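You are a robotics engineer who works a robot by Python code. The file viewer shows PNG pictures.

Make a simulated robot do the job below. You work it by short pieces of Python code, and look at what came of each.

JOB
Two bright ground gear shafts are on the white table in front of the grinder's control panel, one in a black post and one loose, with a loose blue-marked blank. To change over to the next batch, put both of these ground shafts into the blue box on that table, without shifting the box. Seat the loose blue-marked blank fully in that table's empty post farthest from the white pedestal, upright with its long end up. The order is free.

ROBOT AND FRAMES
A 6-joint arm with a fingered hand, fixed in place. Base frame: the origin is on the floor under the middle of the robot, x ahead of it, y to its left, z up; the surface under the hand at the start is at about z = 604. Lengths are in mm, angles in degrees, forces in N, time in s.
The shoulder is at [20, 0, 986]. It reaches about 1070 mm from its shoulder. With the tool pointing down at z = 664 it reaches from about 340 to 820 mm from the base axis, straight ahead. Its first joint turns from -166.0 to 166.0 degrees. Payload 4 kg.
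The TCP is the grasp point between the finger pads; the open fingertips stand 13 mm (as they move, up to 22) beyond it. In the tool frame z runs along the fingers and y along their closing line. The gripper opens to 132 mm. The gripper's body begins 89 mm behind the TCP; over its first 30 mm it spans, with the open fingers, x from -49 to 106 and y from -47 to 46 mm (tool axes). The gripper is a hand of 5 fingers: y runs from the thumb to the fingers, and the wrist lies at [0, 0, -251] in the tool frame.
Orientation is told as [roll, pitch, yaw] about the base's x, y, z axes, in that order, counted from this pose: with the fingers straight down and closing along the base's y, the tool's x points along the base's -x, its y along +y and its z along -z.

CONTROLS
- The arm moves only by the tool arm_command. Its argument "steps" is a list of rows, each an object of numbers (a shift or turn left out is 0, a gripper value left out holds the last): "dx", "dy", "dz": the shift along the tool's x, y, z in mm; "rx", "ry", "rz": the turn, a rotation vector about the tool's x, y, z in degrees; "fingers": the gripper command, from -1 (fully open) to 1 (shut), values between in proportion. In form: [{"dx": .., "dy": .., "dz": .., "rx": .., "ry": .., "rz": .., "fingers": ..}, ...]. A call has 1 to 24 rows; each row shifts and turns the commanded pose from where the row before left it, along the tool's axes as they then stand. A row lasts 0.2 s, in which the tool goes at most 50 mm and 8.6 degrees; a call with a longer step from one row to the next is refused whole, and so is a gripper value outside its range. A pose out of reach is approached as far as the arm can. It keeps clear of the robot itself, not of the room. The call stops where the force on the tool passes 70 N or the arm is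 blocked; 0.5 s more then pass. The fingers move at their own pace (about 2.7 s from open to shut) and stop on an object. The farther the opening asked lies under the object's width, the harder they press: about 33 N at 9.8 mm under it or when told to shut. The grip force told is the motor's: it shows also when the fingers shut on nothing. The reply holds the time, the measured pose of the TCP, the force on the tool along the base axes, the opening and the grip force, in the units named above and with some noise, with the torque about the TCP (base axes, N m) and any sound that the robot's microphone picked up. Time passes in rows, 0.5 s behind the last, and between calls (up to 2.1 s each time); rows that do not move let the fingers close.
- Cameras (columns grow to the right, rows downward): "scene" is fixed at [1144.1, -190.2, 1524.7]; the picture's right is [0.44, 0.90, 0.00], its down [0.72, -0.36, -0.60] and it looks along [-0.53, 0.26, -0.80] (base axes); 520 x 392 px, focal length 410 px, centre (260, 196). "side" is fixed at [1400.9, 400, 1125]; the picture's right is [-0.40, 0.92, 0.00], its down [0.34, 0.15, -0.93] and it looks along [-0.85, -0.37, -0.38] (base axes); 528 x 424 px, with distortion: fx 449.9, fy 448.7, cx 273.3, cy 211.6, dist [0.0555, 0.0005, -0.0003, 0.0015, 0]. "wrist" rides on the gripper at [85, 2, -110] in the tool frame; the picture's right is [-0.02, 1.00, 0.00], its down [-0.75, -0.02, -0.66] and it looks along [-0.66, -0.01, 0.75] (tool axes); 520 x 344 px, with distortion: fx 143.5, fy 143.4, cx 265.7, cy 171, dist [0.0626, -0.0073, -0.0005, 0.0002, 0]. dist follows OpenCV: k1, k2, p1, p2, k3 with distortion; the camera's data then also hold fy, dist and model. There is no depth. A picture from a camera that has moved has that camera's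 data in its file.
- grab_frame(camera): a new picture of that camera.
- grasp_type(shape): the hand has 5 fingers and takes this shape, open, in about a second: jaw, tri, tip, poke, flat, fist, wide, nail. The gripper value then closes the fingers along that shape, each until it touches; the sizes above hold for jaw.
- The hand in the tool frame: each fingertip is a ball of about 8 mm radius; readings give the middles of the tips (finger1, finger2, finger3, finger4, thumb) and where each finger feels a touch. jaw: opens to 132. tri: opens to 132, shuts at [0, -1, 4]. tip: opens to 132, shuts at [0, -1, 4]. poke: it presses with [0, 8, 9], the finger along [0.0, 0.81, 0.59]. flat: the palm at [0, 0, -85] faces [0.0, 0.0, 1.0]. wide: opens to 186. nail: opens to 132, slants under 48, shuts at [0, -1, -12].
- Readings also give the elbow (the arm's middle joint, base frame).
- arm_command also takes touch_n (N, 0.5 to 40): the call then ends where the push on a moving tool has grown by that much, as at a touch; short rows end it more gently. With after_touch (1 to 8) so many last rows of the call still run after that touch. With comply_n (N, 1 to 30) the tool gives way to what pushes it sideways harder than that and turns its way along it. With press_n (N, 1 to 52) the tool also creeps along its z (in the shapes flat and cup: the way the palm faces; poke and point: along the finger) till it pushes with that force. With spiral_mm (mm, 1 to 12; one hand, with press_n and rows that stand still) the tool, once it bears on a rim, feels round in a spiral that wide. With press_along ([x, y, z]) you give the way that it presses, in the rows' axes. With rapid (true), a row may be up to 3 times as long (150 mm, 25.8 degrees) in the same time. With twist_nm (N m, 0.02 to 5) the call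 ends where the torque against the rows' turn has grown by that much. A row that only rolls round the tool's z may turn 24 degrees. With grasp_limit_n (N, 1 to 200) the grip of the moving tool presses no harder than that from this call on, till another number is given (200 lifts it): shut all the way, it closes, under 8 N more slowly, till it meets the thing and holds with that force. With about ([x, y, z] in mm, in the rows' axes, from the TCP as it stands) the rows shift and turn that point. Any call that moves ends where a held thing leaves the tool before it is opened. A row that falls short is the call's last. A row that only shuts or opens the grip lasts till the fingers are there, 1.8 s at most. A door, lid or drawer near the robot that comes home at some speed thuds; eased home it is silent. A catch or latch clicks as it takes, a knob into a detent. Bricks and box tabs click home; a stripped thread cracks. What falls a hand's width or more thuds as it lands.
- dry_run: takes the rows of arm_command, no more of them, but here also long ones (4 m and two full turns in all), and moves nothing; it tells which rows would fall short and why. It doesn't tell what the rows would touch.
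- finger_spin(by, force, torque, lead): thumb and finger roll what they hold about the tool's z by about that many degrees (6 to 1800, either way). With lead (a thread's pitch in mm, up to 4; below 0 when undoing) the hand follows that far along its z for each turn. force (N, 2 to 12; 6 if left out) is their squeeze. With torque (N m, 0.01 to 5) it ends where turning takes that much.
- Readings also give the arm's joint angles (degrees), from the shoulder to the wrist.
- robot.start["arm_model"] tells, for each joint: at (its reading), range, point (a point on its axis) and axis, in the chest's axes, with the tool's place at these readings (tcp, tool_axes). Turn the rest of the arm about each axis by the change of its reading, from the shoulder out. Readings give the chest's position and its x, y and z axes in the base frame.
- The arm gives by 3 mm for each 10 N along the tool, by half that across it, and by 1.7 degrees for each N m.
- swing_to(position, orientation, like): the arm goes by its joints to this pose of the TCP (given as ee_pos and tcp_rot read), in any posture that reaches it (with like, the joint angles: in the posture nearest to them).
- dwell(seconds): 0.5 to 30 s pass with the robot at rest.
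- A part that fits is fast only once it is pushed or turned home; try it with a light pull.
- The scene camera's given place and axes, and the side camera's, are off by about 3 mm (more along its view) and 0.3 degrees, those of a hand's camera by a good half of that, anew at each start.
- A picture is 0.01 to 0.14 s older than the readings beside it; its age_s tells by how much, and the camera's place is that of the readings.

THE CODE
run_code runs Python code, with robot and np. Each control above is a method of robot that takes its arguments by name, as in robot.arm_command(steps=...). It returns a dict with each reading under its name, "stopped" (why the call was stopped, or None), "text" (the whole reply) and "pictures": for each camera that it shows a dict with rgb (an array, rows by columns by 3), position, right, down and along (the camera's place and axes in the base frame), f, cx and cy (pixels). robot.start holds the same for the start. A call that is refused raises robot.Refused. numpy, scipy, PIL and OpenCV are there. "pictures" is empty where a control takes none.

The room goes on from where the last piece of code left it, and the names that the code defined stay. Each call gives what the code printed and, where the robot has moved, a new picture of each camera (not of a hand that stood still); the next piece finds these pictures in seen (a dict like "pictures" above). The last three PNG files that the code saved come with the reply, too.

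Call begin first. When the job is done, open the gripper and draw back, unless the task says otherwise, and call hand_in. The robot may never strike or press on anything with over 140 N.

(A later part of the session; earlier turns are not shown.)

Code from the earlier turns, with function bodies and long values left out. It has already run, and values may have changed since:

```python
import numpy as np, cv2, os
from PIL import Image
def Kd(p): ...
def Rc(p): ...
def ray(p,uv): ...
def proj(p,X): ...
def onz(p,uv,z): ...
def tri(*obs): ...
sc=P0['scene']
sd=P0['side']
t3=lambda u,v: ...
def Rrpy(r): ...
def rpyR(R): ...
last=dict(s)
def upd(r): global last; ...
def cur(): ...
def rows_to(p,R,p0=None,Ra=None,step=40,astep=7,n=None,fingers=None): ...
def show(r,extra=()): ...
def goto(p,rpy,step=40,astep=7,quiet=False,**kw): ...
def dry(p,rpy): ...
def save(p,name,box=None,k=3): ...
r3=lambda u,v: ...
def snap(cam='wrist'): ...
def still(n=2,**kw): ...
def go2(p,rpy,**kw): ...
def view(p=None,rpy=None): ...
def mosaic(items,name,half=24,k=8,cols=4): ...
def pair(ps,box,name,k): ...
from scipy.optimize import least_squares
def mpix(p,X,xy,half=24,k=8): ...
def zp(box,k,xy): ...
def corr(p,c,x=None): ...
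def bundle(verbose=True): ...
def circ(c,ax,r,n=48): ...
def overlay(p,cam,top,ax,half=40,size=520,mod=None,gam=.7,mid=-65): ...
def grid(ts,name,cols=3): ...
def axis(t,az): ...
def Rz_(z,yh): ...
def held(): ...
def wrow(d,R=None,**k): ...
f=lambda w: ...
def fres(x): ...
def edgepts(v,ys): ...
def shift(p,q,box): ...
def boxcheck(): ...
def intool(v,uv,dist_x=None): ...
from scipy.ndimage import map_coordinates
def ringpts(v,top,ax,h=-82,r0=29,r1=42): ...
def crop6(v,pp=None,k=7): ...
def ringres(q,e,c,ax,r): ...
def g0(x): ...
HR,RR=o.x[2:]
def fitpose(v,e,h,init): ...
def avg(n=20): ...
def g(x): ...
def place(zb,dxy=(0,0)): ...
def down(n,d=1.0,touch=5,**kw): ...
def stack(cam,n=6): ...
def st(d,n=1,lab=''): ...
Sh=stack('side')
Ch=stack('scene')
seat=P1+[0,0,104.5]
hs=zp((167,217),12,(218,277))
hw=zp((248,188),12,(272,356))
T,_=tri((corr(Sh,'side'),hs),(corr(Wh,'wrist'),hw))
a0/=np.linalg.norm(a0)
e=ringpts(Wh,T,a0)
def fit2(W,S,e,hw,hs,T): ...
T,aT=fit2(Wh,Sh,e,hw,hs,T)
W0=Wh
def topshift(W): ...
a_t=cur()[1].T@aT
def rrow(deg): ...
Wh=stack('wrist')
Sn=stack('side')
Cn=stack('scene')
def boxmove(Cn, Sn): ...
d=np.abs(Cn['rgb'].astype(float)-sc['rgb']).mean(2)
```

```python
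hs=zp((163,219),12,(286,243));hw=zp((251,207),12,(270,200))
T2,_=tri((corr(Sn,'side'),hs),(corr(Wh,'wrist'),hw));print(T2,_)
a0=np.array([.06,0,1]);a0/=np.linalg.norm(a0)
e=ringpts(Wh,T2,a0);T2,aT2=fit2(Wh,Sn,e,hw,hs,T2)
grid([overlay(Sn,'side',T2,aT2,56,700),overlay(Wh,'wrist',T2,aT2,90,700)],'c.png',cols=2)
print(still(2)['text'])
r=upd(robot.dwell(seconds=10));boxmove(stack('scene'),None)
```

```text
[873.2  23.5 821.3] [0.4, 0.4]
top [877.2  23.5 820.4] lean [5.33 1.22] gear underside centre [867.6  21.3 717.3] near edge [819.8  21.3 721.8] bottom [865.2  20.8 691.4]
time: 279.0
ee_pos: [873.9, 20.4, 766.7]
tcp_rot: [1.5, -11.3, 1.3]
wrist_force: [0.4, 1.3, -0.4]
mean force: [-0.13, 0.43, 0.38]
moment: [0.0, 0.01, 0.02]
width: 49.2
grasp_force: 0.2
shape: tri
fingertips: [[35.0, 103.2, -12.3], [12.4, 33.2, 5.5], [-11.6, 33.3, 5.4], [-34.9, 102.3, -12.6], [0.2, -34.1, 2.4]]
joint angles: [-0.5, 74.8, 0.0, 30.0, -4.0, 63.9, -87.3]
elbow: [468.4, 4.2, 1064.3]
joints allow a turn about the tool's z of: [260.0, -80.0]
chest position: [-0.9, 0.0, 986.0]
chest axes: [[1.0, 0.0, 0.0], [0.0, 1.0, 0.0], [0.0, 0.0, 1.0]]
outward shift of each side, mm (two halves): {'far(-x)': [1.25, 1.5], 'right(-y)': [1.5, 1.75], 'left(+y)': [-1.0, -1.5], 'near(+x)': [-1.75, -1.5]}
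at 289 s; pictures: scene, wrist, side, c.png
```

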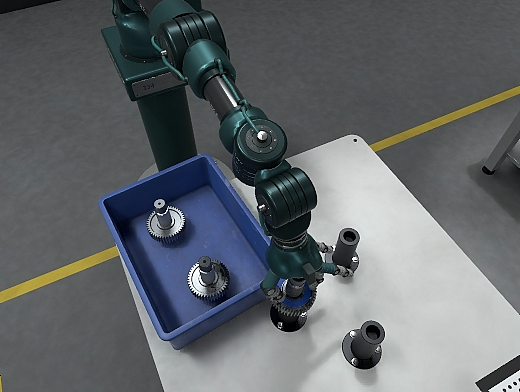

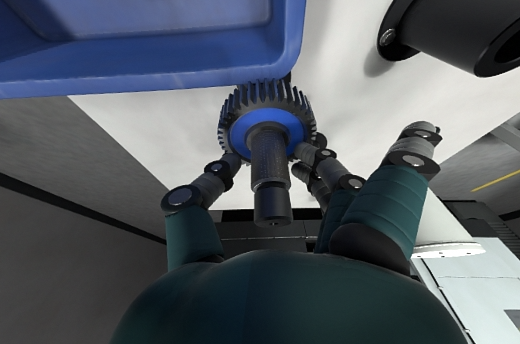

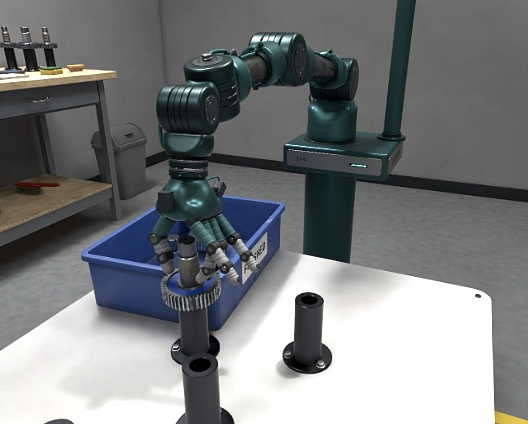

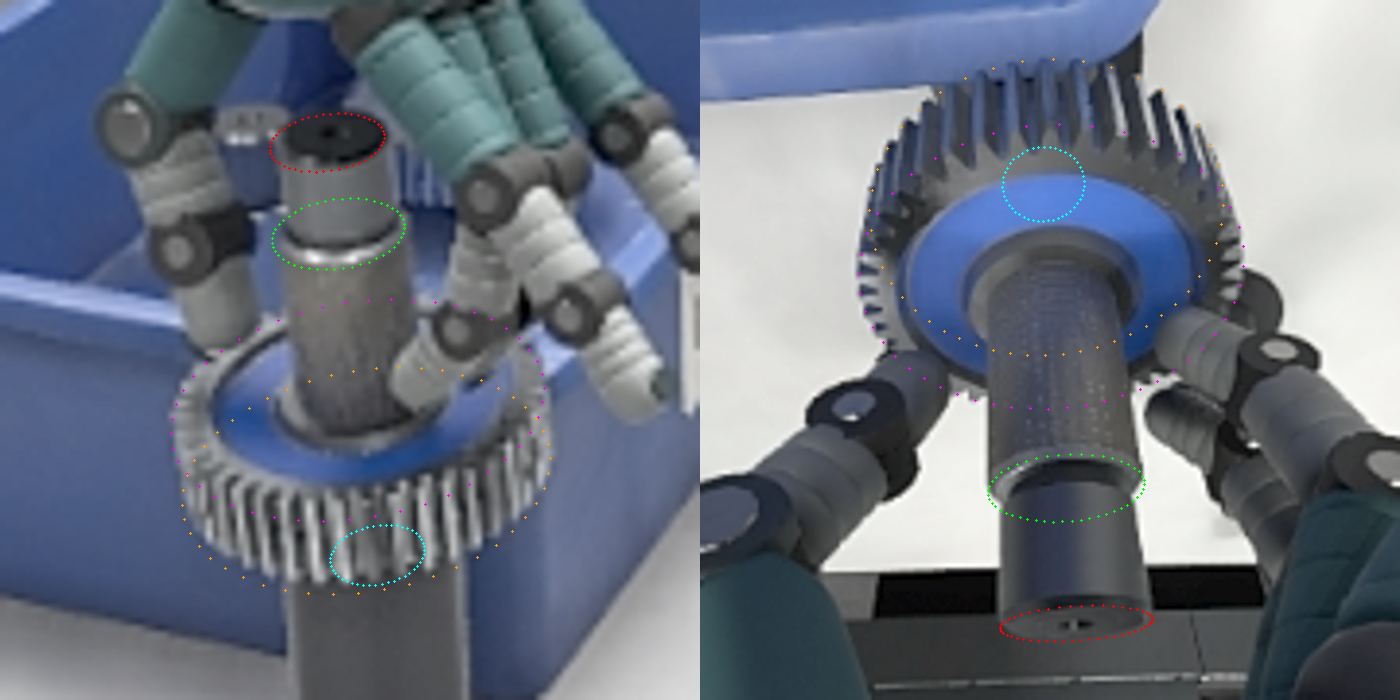

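```python
r=upd(robot.arm_command(steps=[{'fingers':f(85)},{}]))
p,R=cur();goto(p+[0,0,40],R,step=10,touch_n=5);goto(p+[-5,0,95],[0,-16,1],step=12)
w1=view()
goto([740,60,900],[0,-10,0])
w2=view([770,130,880],[0,-8,-50])
S3=stack('side');C3=stack('scene')
T0=np.array([874,23,822.])
mosaic([(corr(S3,'side'),T0),(corr(C3,'scene'),T0),(corr(w1,'wrist'),T0),(corr(w2,'wrist'),T0)],'a.png',half=20,k=12,cols=2)
a0=np.array([.06,.015,1]);a0/=np.linalg.norm(a0)
grid([overlay(S3,'side',T0,a0,52,700),overlay(C3,'scene',T0,a0,36,700),overlay(w1,'wrist',T0,a0,60,700),overlay(w2,'wrist',T0,a0,60,700)],'c.png',cols=2)
```

```text
{'time': 292.5, 'ee_pos': [874.9, 20.3, 807.1], 'tcp_rot': [1.5, -11.4, 1.3], 'wrist_force': [-0.2, 0.3, 0.1], 'moment': [0.02, 0.03, 0.02], 'width': 82.8, 'grasp_force': 0.0, 'stopped': None}
{'time': 293.9, 'ee_pos': [868.1, 20.9, 861.9], 'tcp_rot': [0.1, -15.5, 0.8], 'wrist_force': [0.2, 0.1, -0.3], 'moment': [0.02, 0.0, -0.01], 'width': 82.8, 'grasp_force': 0.0, 'stopped': None}
11 [868.2  21.  861.9] [  0.1 -15.5   0.8] [[868.1, 21.0, 861.9], [868.2, 21.0, 861.9], [868.2, 21.0, 861.8]]
{'time': 296.2, 'ee_pos': [743.4, 60.3, 898.2], 'tcp_rot': [-0.1, -10.3, 0.2], 'wrist_force': [-0.3, -0.2, 0.1], 'moment': [0.03, -0.02, -0.02], 'width': 82.8, 'grasp_force': 0.1, 'stopped': None}
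12 [768.6 129.6 881.6] [  0.07  -7.9  -50.13] [[768.6, 129.7, 881.6], [768.6, 129.6, 881.6], [768.6, 129.6, 881.6]]
at 299 s; pictures: scene, wrist, side, a.png, c.png
```

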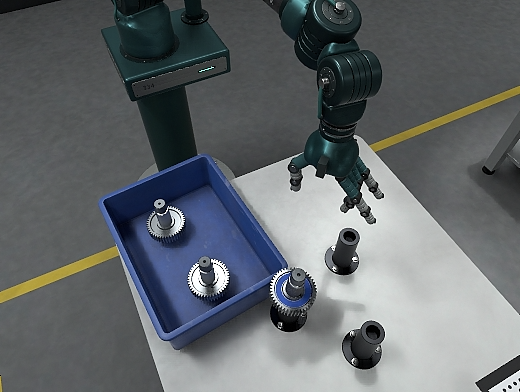

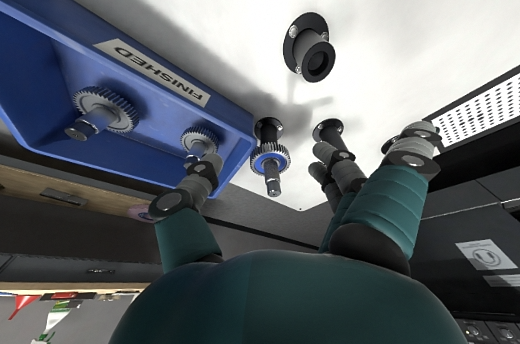

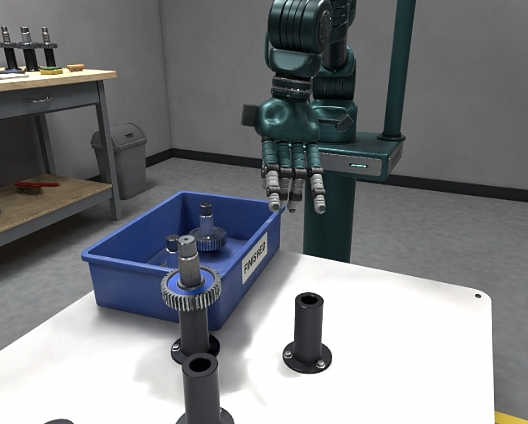

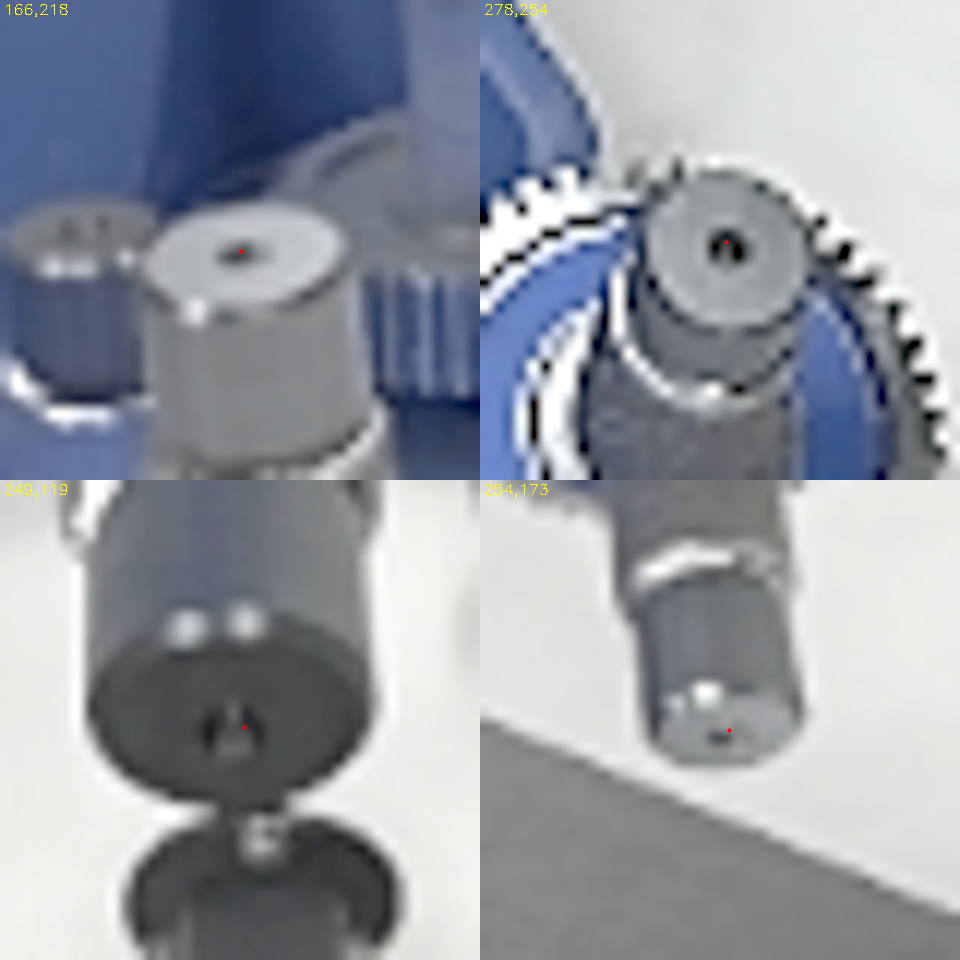

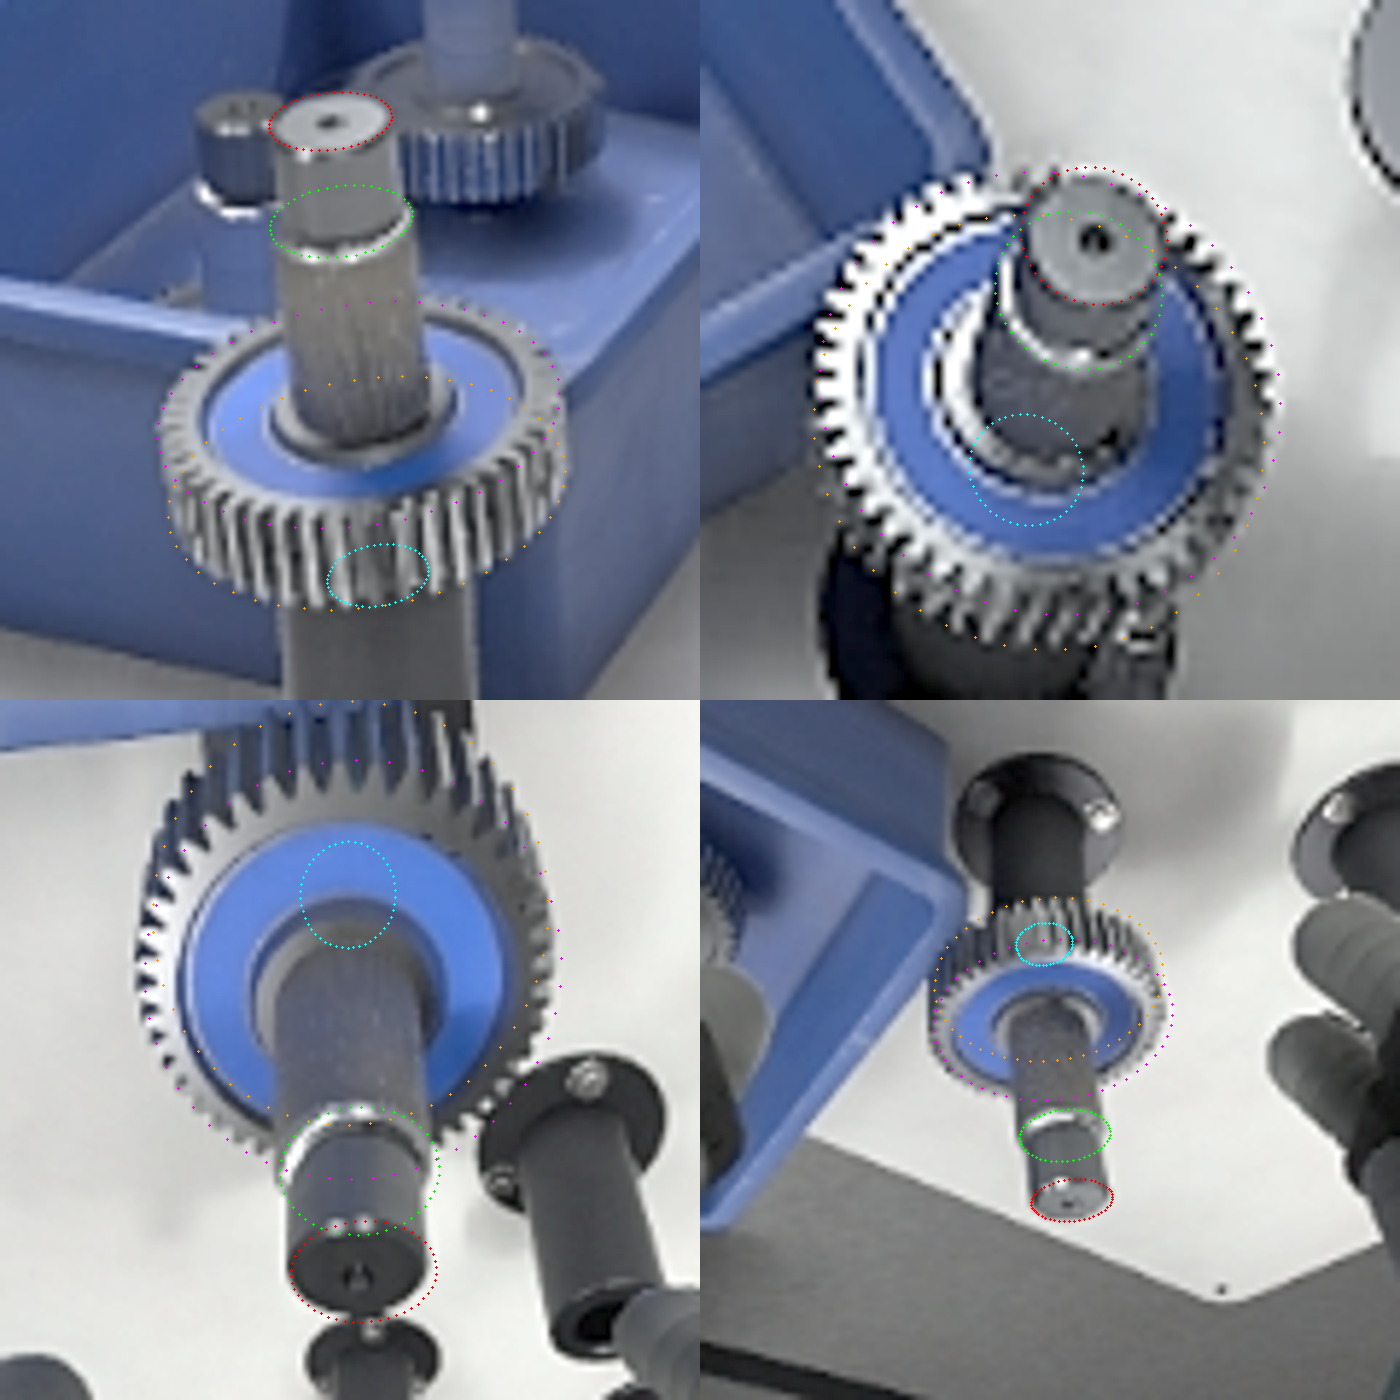

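```python
T3,_=tri((corr(S3,'side'),zp((166,218),12,(241,254))),(corr(C3,'scene'),zp((278,254),12,(247,249))),(corr(w1,'wrist'),zp((249,119),12,(233,252))));print(T3,_)
Rg=Rrpy([0.5,-12,1.3]);g3=T3-54*np.array([.068,.017,.997])-4*Rg[:,2]
goto([790,60,895],[0,-12,1],quiet=True);go2(g3+[0,0,90],Rg,step=20)
r=goto(g3,Rg,step=10,touch_n=4);r=still(2);show(r);print(g3)
Rn=cur()[1]
r=upd(robot.arm_command(steps=[{'fingers':f(40)},{},{'fingers':f(28)},{},{'fingers':1},{},{}]));print(avg(3),r['width'])
for i in range(7):
    p_,F_,M_=st([0,0,1.5],2,'up')
    if F_[2]<-15.3 and p_[2]>g3[2]+3: break
for i in range(10):
    p_,F_,M_=st([1,0.1,0],1,'out')
    if F_[0]<-4.5: break
vv=snap();save(vv,'b.png',(210,60,330,130),12);boxmove(stack('scene'),None)
```

```text
[874.7  22.6 821.7] [0.7, 0.3, 0.6]
{'time': 308.3, 'ee_pos': [871.1, 22.4, 771.3], 'tcp_rot': [0.4, -12.0, 1.2], 'wrist_force': [0.6, 0.8, -0.7], 'moment': [-0.02, 0.04, 0.01], 'width': 82.8, 'grasp_force': 0.0, 'stopped': None}
{'time': 308.7, 'ee_pos': [871.2, 22.3, 771.5], 'tcp_rot': [0.4, -12.0, 1.2], 'wrist_force': [-0.6, -0.1, 0.0], 'moment': [0.0, 0.0, -0.01], 'width': 82.8, 'grasp_force': 0.1, 'stopped': None}
[870.19739088  21.62823571 771.77444142]
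[array([871.3,  22.1, 771.1]), array([  0.5, -12. ,   1.2]), array([ 1.66666667, -1.        , -0.1       ]), array([ 0.03666667,  0.00333333, -0.00666667])] 27.2
up [871.1  22.3 771.2] [  0.5 -12.    1.2] F [ 4.4 -1.3 -0. ] M [0.03 0.02 0.  ]
up [870.9  22.3 771.4] [  0.5 -12.    1.2] F [ 5.7 -0.2 -3.2] M [ 0.04 -0.02  0.  ]
up [871.   22.4 771.5] [  0.5 -11.9   1.2] F [ 2.8 -0.5 -5.1] M [ 0.    0.02 -0.02]
up [870.9  22.5 771.6] [  0.5 -11.9   1.2] F [ 2.9 -0.2 -7.2] M [0.02 0.04 0.02]
up [871.1  21.9 772.5] [  0.3 -12.2   1.3] F [ -0.9   0.2 -13. ] M [ 0.   -0.01  0.01]
up [871.4  21.2 774.5] [  0.2 -12.1   1.3] F [  0.1   0.2 -16.3] M [ 0.01 -0.05 -0.01]
up [871.6  20.5 776.5] [  0.2 -12.1   1.3] F [ -0.1   0.  -16.2] M [ 0.01 -0.06  0.02]
out [872.3  22.6 775.4] [  0.2 -12.1   1.3] F [ -1.    0.1 -16.5] M [-0.02 -0.04 -0.01]
out [873.4  22.9 776.1] [  0.2 -12.    1.3] F [ -1.4   0.2 -16.3] M [-0.    0.02  0.  ]
out [873.4  22.9 776.1] [  0.2 -12.    1.3] F [ -1.8   0.2 -16.4] M [-0.    0.05  0.  ]
out [874.1  22.5 776.1] [  0.2 -12.    1.2] F [ -2.3  -0.5 -15.3] M [-0.04  0.06  0.  ]
out [874.1  22.5 776.1] [  0.2 -12.    1.2] F [ -2.2  -0.5 -16.1] M [-0.04  0.05  0.  ]
out [875.4  21.7 777.1] [  0.2 -11.9   1.2] F [ -3.1  -0.4 -14.4] M [-0.02  0.1   0.01]
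out [877.1  22.7 776.9] [  0.3 -11.9   1.2] F [ -3.8  -0.  -14.8] M [0.   0.11 0.01]
out [877.1  22.7 776.9] [  0.3 -11.9   1.2] F [ -3.6  -0.3 -15.8] M [-0.02  0.13  0.01]
out [878.6  22.6 777.1] [  0.2 -11.7   1.3] F [ -5.2  -0.  -14.1] M [ 0.    0.16 -0.  ]
outward shift of each side, mm (two halves): {'far(-x)': [1.0, 1.5], 'right(-y)': [1.5, 2.0], 'left(+y)': [-1.25, -1.5], 'near(+x)': [-1.5, -1.25]}
at 341 s; pictures: scene, wrist, side, b.png
```

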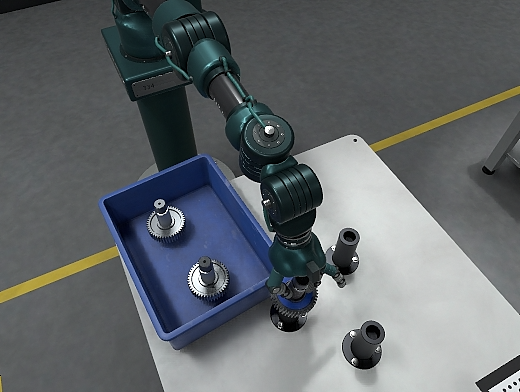

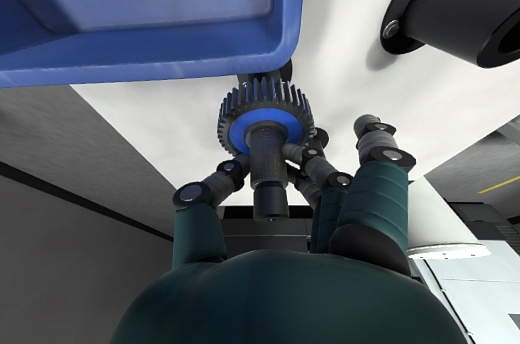

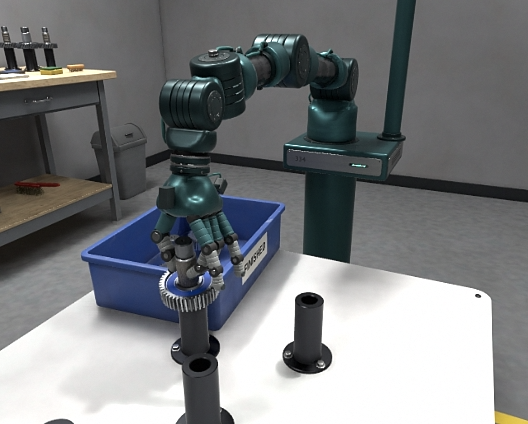

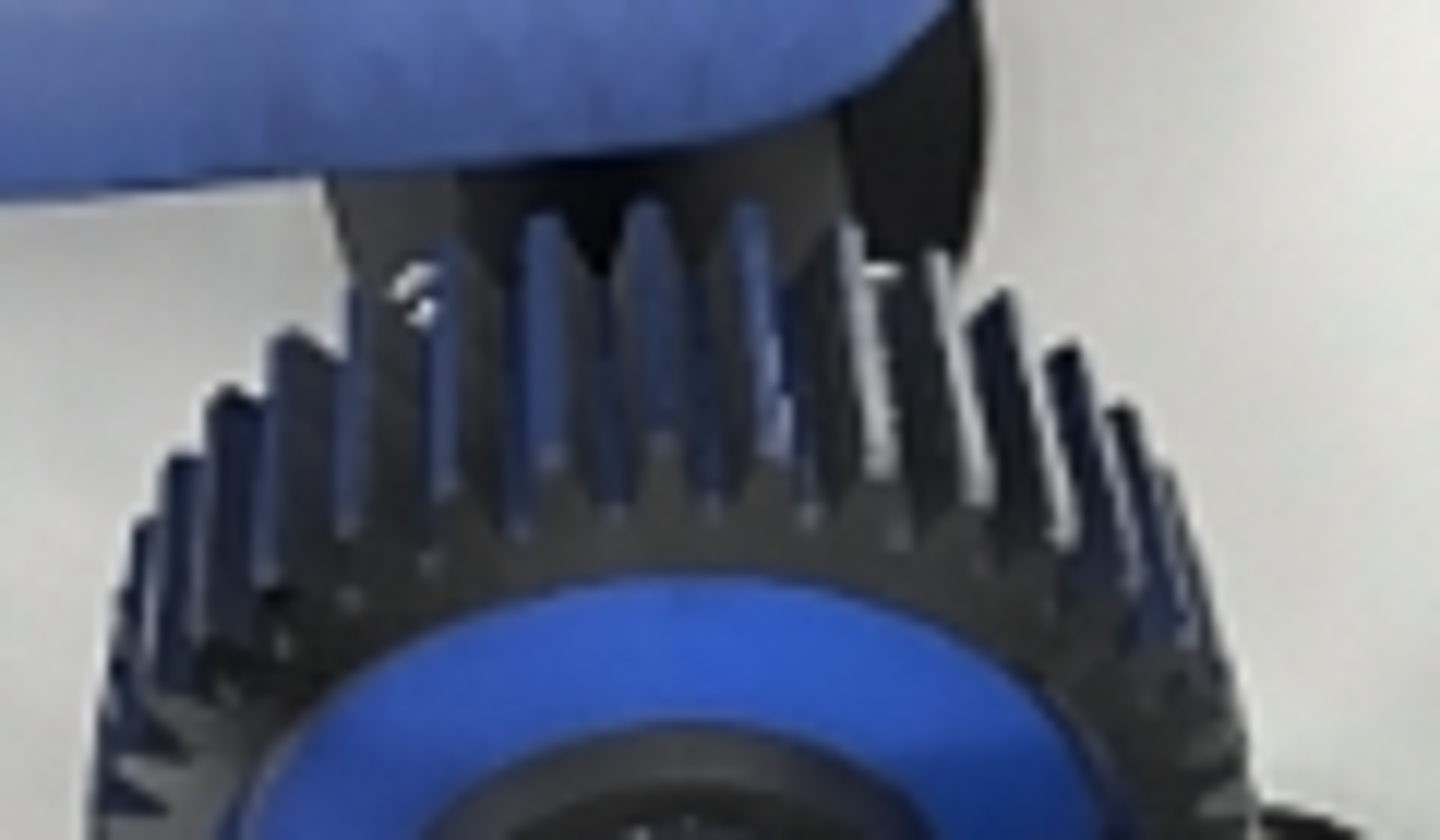

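```python
for i in range(10):
    p_,F_,M_=st([-0.2 if F_[0]<-5 else 0,0,-1.5],2,'down')
    if F_[2]>-6: break
v1=snap()
for w in (19,22,25,29,34,45,70):
    r=upd(robot.arm_command(steps=[{'fingers':f(w)},{},{}]));print(w,r['width'],r['wrist_force'],r['moment'])
r=upd(robot.dwell(seconds=1.5));show(r)
S4=stack('side');W4=stack('wrist')
Image.fromarray(np.vstack([v['rgb'][62:112,210:330] for v in (v1,W4)])).resize((1440,1200),Image.BICUBIC).save('b.png')
mosaic([(corr(S4,'side'),seat),(corr(W4,'wrist'),seat)],'a.png',half=20,k=12,cols=2);boxmove(stack('scene'),None)
```

```text
down [878.3  22.5 773.5] [  0.1 -11.7   1.3] F [ -4.5  -1.1 -14.2] M [-0.03  0.16 -0.01]
down [879.5  22.2 774. ] [  0.1 -11.7   1.3] F [ -4.3  -1.6 -13.6] M [-0.06  0.19 -0.02]
down [878.6  22.6 772.3] [  0.1 -11.7   1.3] F [ -4.9  -2.7 -12.9] M [-0.06  0.15  0.  ]
down [878.7  22.5 772.2] [  0.1 -11.8   1.3] F [-5.7 -2.1 -9.6] M [-0.07  0.16 -0.01]
down [879.   22.9 772.2] [  0.  -11.8   1.3] F [-6.9 -4.3 -7.5] M [-0.09  0.17 -0.  ]
down [878.9  22.7 772.1] [  0.1 -12.    1.3] F [-5.4 -2.6 -6.2] M [-0.09  0.17  0.  ]
down [876.1  22.5 771.5] [  0.1 -12.1   1.3] F [-6.5 -2.7 -3.3] M [-0.04  0.14 -0.02]
19 26.0 [-6.6, -0.8, -5.9] [-0.02, 0.12, -0.03]
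22 25.9 [-5.7, -0.3, -5.2] [-0.03, 0.07, 0.0]
25 26.2 [2.3, -1.3, 1.6] [0.02, -0.01, -0.01]
29 29.4 [1.4, -0.8, 0.3] [-0.02, -0.02, 0.05]
34 34.1 [0.8, 0.5, -0.4] [-0.01, 0.02, -0.01]
45 44.2 [0.3, 0.4, -0.8] [0.02, 0.01, -0.02]
70 68.8 [0.9, -0.3, -0.3] [0.0, -0.01, 0.02]
{'time': 364.5, 'ee_pos': [877.0, 22.6, 773.8], 'tcp_rot': [0.2, -12.2, 1.3], 'wrist_force': [0.2, 1.0, 0.2], 'moment': [0.02, -0.02, -0.01], 'width': 68.8, 'grasp_force': 0.1, 'stopped': None}
outward shift of each side, mm (two halves): {'far(-x)': [1.0, 1.5], 'right(-y)': [1.5, 2.0], 'left(+y)': [-1.25, -1.5], 'near(+x)': [-1.5, -1.5]}
at 365 s; pictures: scene, wrist, side, b.png, a.png
```

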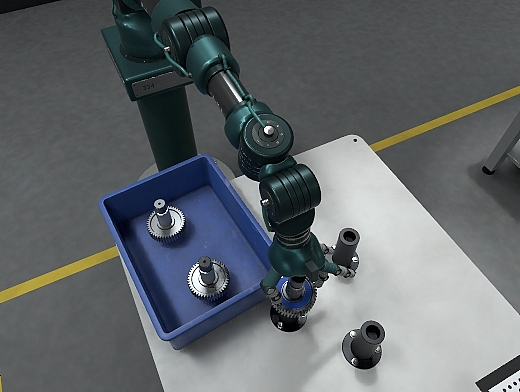

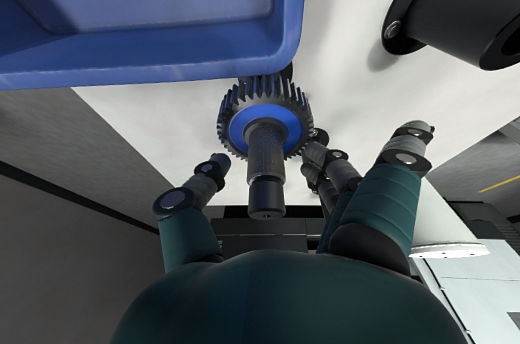

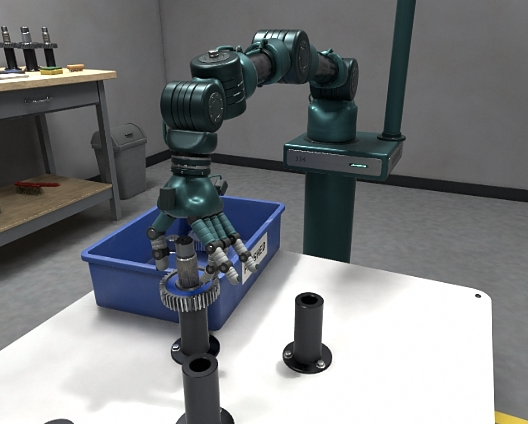

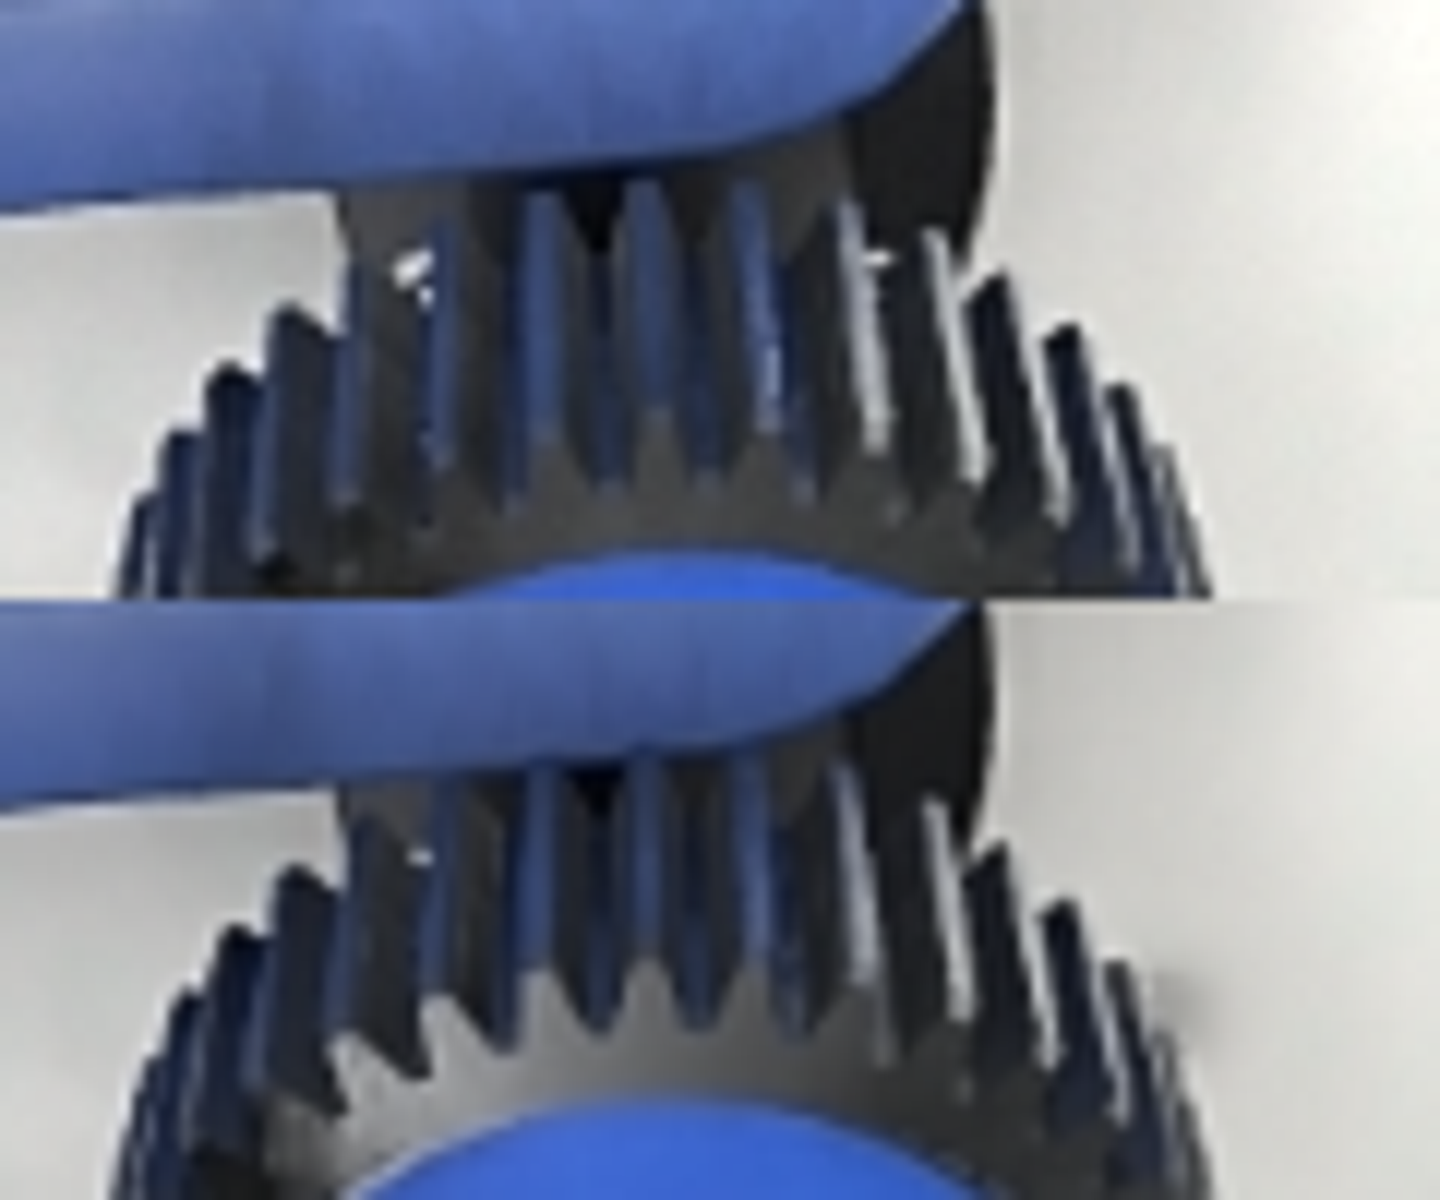

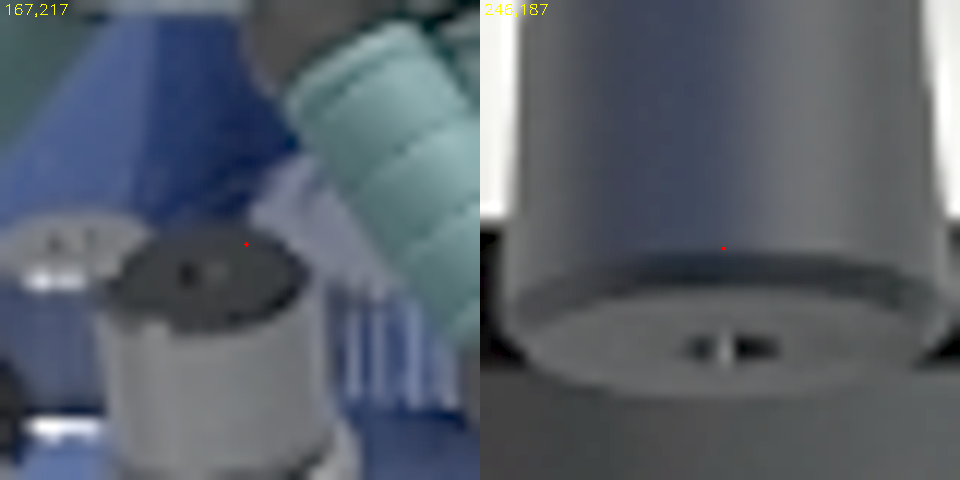

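```python
Rp=Rrpy([5,-12,1.3])
r=goto([862,20.5,774],Rp,step=4,astep=2,touch_n=3)
r=upd(robot.arm_command(steps=[{'fingers':f(48)},{}]))
r=goto([850,20.5,770],Rp,step=4,touch_n=3)
Rn=cur()[1]
r=upd(robot.arm_command(steps=[wrow([0,0,-1],Rn)]*20,touch_n=3));print(r['text'])
save(snap(),'a.png',(170,50,370,240),5);save(snap('side'),'b.png',(140,200,260,330),8)
```

```text
{'time': 365.8, 'ee_pos': [862.6, 23.0, 772.8], 'tcp_rot': [5.0, -11.9, 1.3], 'wrist_force': [0.4, 0.7, 0.0], 'moment': [0.0, -0.01, 0.01], 'width': 68.8, 'grasp_force': 0.0, 'stopped': None}
{'time': 368.9, 'ee_pos': [850.9, 19.9, 771.1], 'tcp_rot': [4.9, -12.0, 1.5], 'wrist_force': [0.0, -0.3, 0.6], 'moment': [0.0, 0.0, 0.0], 'width': 47.6, 'grasp_force': 0.0, 'stopped': None}
time: 370.7
ee_pos: [850.4, 19.2, 766.2]
tcp_rot: [4.7, -12.1, 1.5]
wrist_force: [-0.7, -0.1, 1.9]
moment: [-0.04, 0.03, 0.02]
width: 46.8
grasp_force: 0.0
shape: tri
fingertips: [[35.3, 103.2, -12.0], [11.9, 31.8, 5.7], [-12.4, 30.9, 5.7], [-34.7, 100.4, -10.1], [-1.0, -33.4, 2.9]]
touch: [-, -, -, -, [5.3, -38.7, 13.5]]
joint angles: [1.2, 67.8, 0.0, 46.4, -8.9, 53.5, -85.4]
elbow: [454.4, -10.4, 1119.5]
joints allow a turn about the tool's z of: [250.0, -80.0]
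chest position: [-0.9, 0.0, 986.0]
chest axes: [[1.0, 0.0, 0.0], [0.0, 1.0, 0.0], [0.0, 0.0, 1.0]]
stopped in row 6: the force on the tool changed by as much as was asked; the commanded pose now lies on the row's line, as far along as the tool got
at 371 s; pictures: scene, wrist, side, a.png, b.png
```

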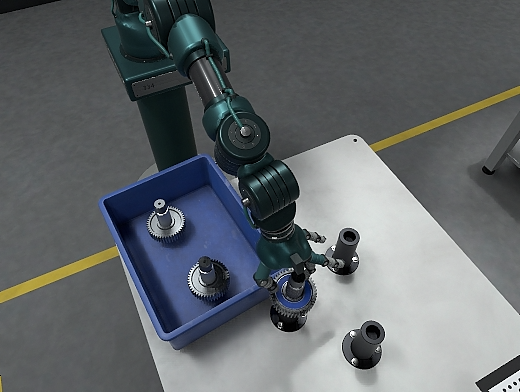

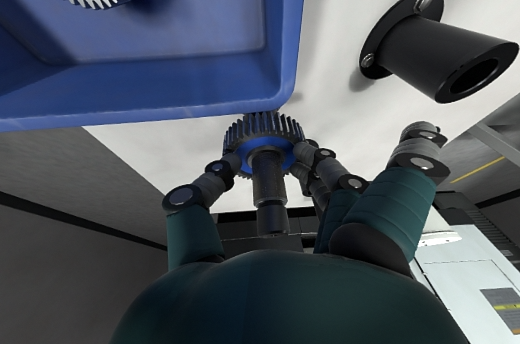

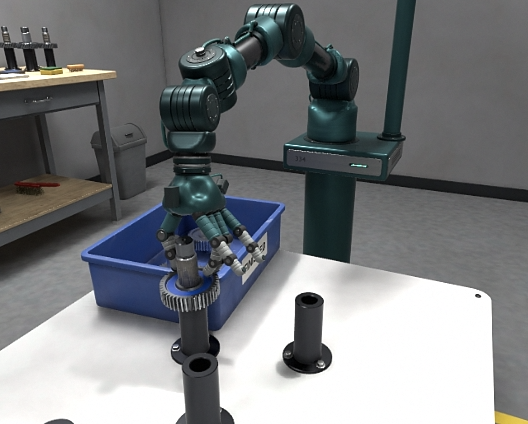

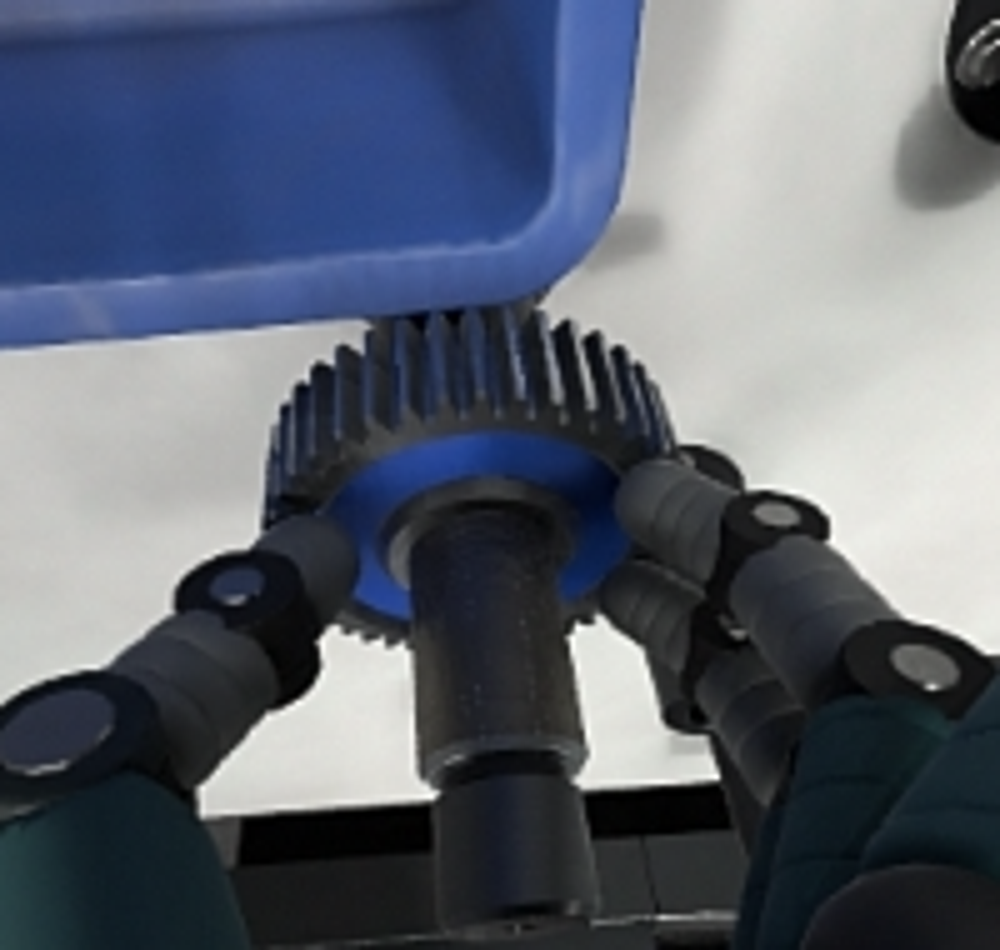

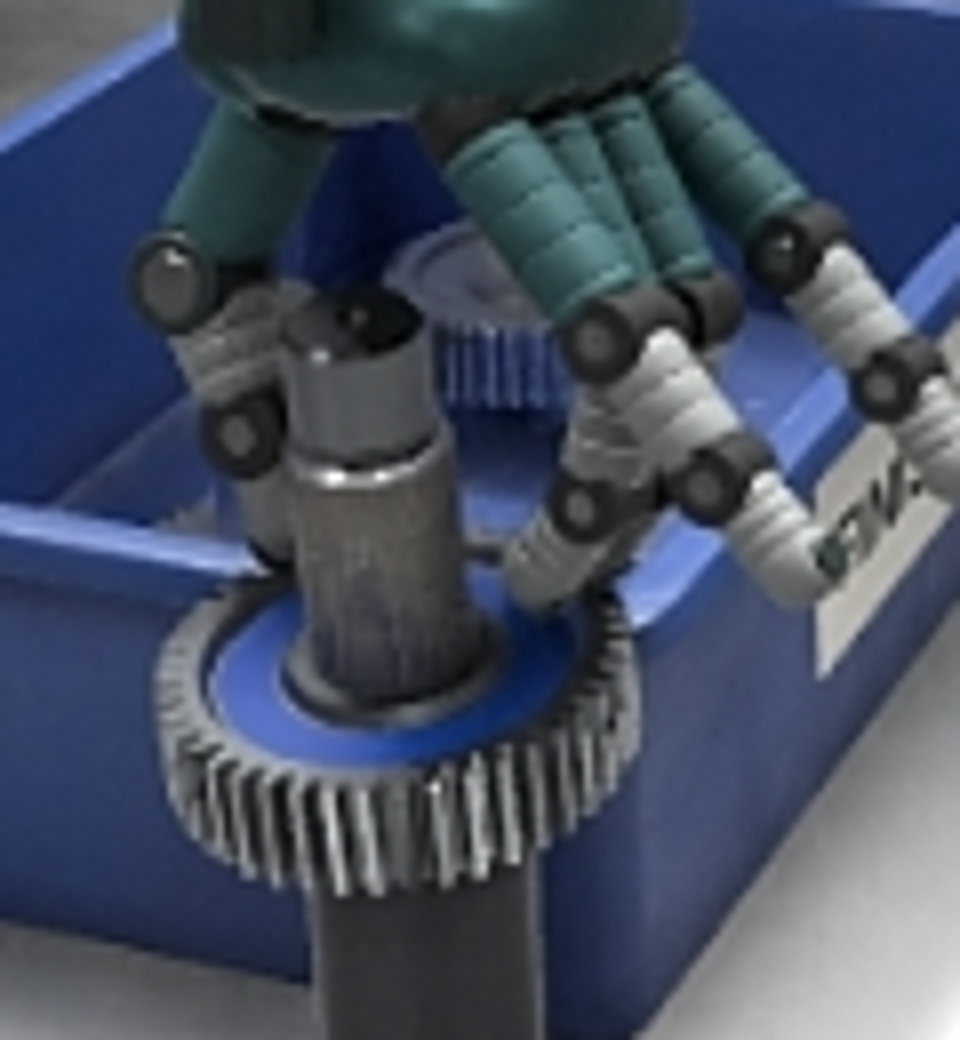

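```python
r=upd(robot.arm_command(steps=[dict(rx=1.5),dict(rx=1.5),{}]));Rn=cur()[1];show(r)
Sref=snap('side')
for i in range(12):
    p_,F_,M_=st([0.6 if F_[0]>-8 else 0,0,-1.2],2,'press')
    d=shift(Sref,snap('side'),(160,280,222,312))[0];print('   gear px',d,last.get('touch'))
    if F_[2]>21: break
save(snap(),'a.png',(170,50,370,240),5);save(snap('side'),'b.png',(140,200,260,330),8);boxmove(stack('scene'),None)
```

```text
{'time': 371.7, 'ee_pos': [849.2, 18.2, 766.0], 'tcp_rot': [2.0, -12.1, 1.3], 'wrist_force': [0.6, 0.2, 0.1], 'moment': [0.04, -0.02, 0.01], 'width': 46.9, 'grasp_force': 0.1, 'stopped': None}
press [851.5  19.5 764.1] [  2.1 -12.2   1.3] F [-0.1 -0.   0.8] M [ 0.    0.02 -0.  ]
   gear px [0.05 0.03] [None, [16.3, 32.3, 14.9], None, None, None]
press [852.3  17.9 763.2] [  2.  -12.3   1.3] F [0.1 0.4 0.4] M [-0.   -0.    0.01]
   gear px [0.   0.01] None
press [852.3  17.9 763.2] [  2.  -12.3   1.3] F [-0.2  0.1  0.2] M [-0.    0.01  0.01]
   gear px [0.   0.01] None
press [852.2  19.5 763.6] [  2.  -12.3   1.3] F [-0.5 -0.4  2.9] M [0.01 0.03 0.03]
   gear px [0.01 0.05] [None, [16.5, 32.0, 13.9], None, None, [6.1, -38.9, 13.9]]
press [853.5  19.5 763.9] [  2.1 -12.1   1.2] F [-1.2  0.   5.8] M [0.03 0.08 0.02]
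   gear px [0.05 0.08] [None, [16.3, 32.0, 14.7], None, None, [6.4, -38.4, 14.6]]
press [854.5  19.2 763.7] [  2.1 -12.    1.3] F [-1.4  0.9  7.2] M [0.09 0.12 0.04]
   gear px [0.06 0.14] [None, [16.3, 31.7, 15.7], None, None, [6.5, -38.5, 14.0]]
press [854.6  19.4 762. ] [  2.2 -12.2   1.3] F [-1.4  0.1  8.9] M [0.09 0.08 0.  ]
   gear px [0.04 0.11] [None, [16.6, 32.6, 14.0], None, None, [6.1, -38.9, 12.9]]
press [855.3  18.1 763.3] [  2.1 -12.1   1.3] F [-2.8  1.3 11. ] M [ 0.08  0.15 -0.03]
   gear px [0.02 0.13] [None, [16.1, 32.1, 14.8], None, None, [6.3, -38.9, 13.3]]
press [856.5  19.1 763. ] [  2.3 -12.1   1.4] F [-2.2  1.1 12. ] M [ 0.11  0.16 -0.03]
   gear px [0.   0.13] [None, [15.7, 32.7, 14.2], None, None, [5.6, -37.9, 13.6]]
press [857.4  19.6 762.7] [  2.1 -12.2   1.2] F [-3.1 -0.6 13.9] M [0.05 0.18 0.03]
   gear px [0.   0.18] [None, [16.2, 31.6, 13.2], None, None, [6.0, -37.5, 13.7]]
press [857.5  20.  762.6] [  1.9 -12.3   1.3] F [-2.3 -1.6 15.6] M [-0.04  0.17  0.  ]
   gear px [0.02 0.18] [None, [16.0, 30.9, 13.6], None, None, [6.7, -38.2, 13.7]]
press [858.   19.3 763.6] [  2.  -12.2   1.3] F [-3.2 -2.7 17.4] M [-0.02  0.21  0.  ]
   gear px [0.01 0.16] [None, [15.0, 31.9, 14.3], None, None, [6.4, -38.4, 13.8]]
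outward shift of each side, mm (two halves): {'far(-x)': [1.0, 1.5], 'right(-y)': [1.5, 1.75], 'left(+y)': [-1.25, -1.5], 'near(+x)': [-1.5, -1.25]}
at 396 s; pictures: scene, wrist, side, a.png, b.png
```

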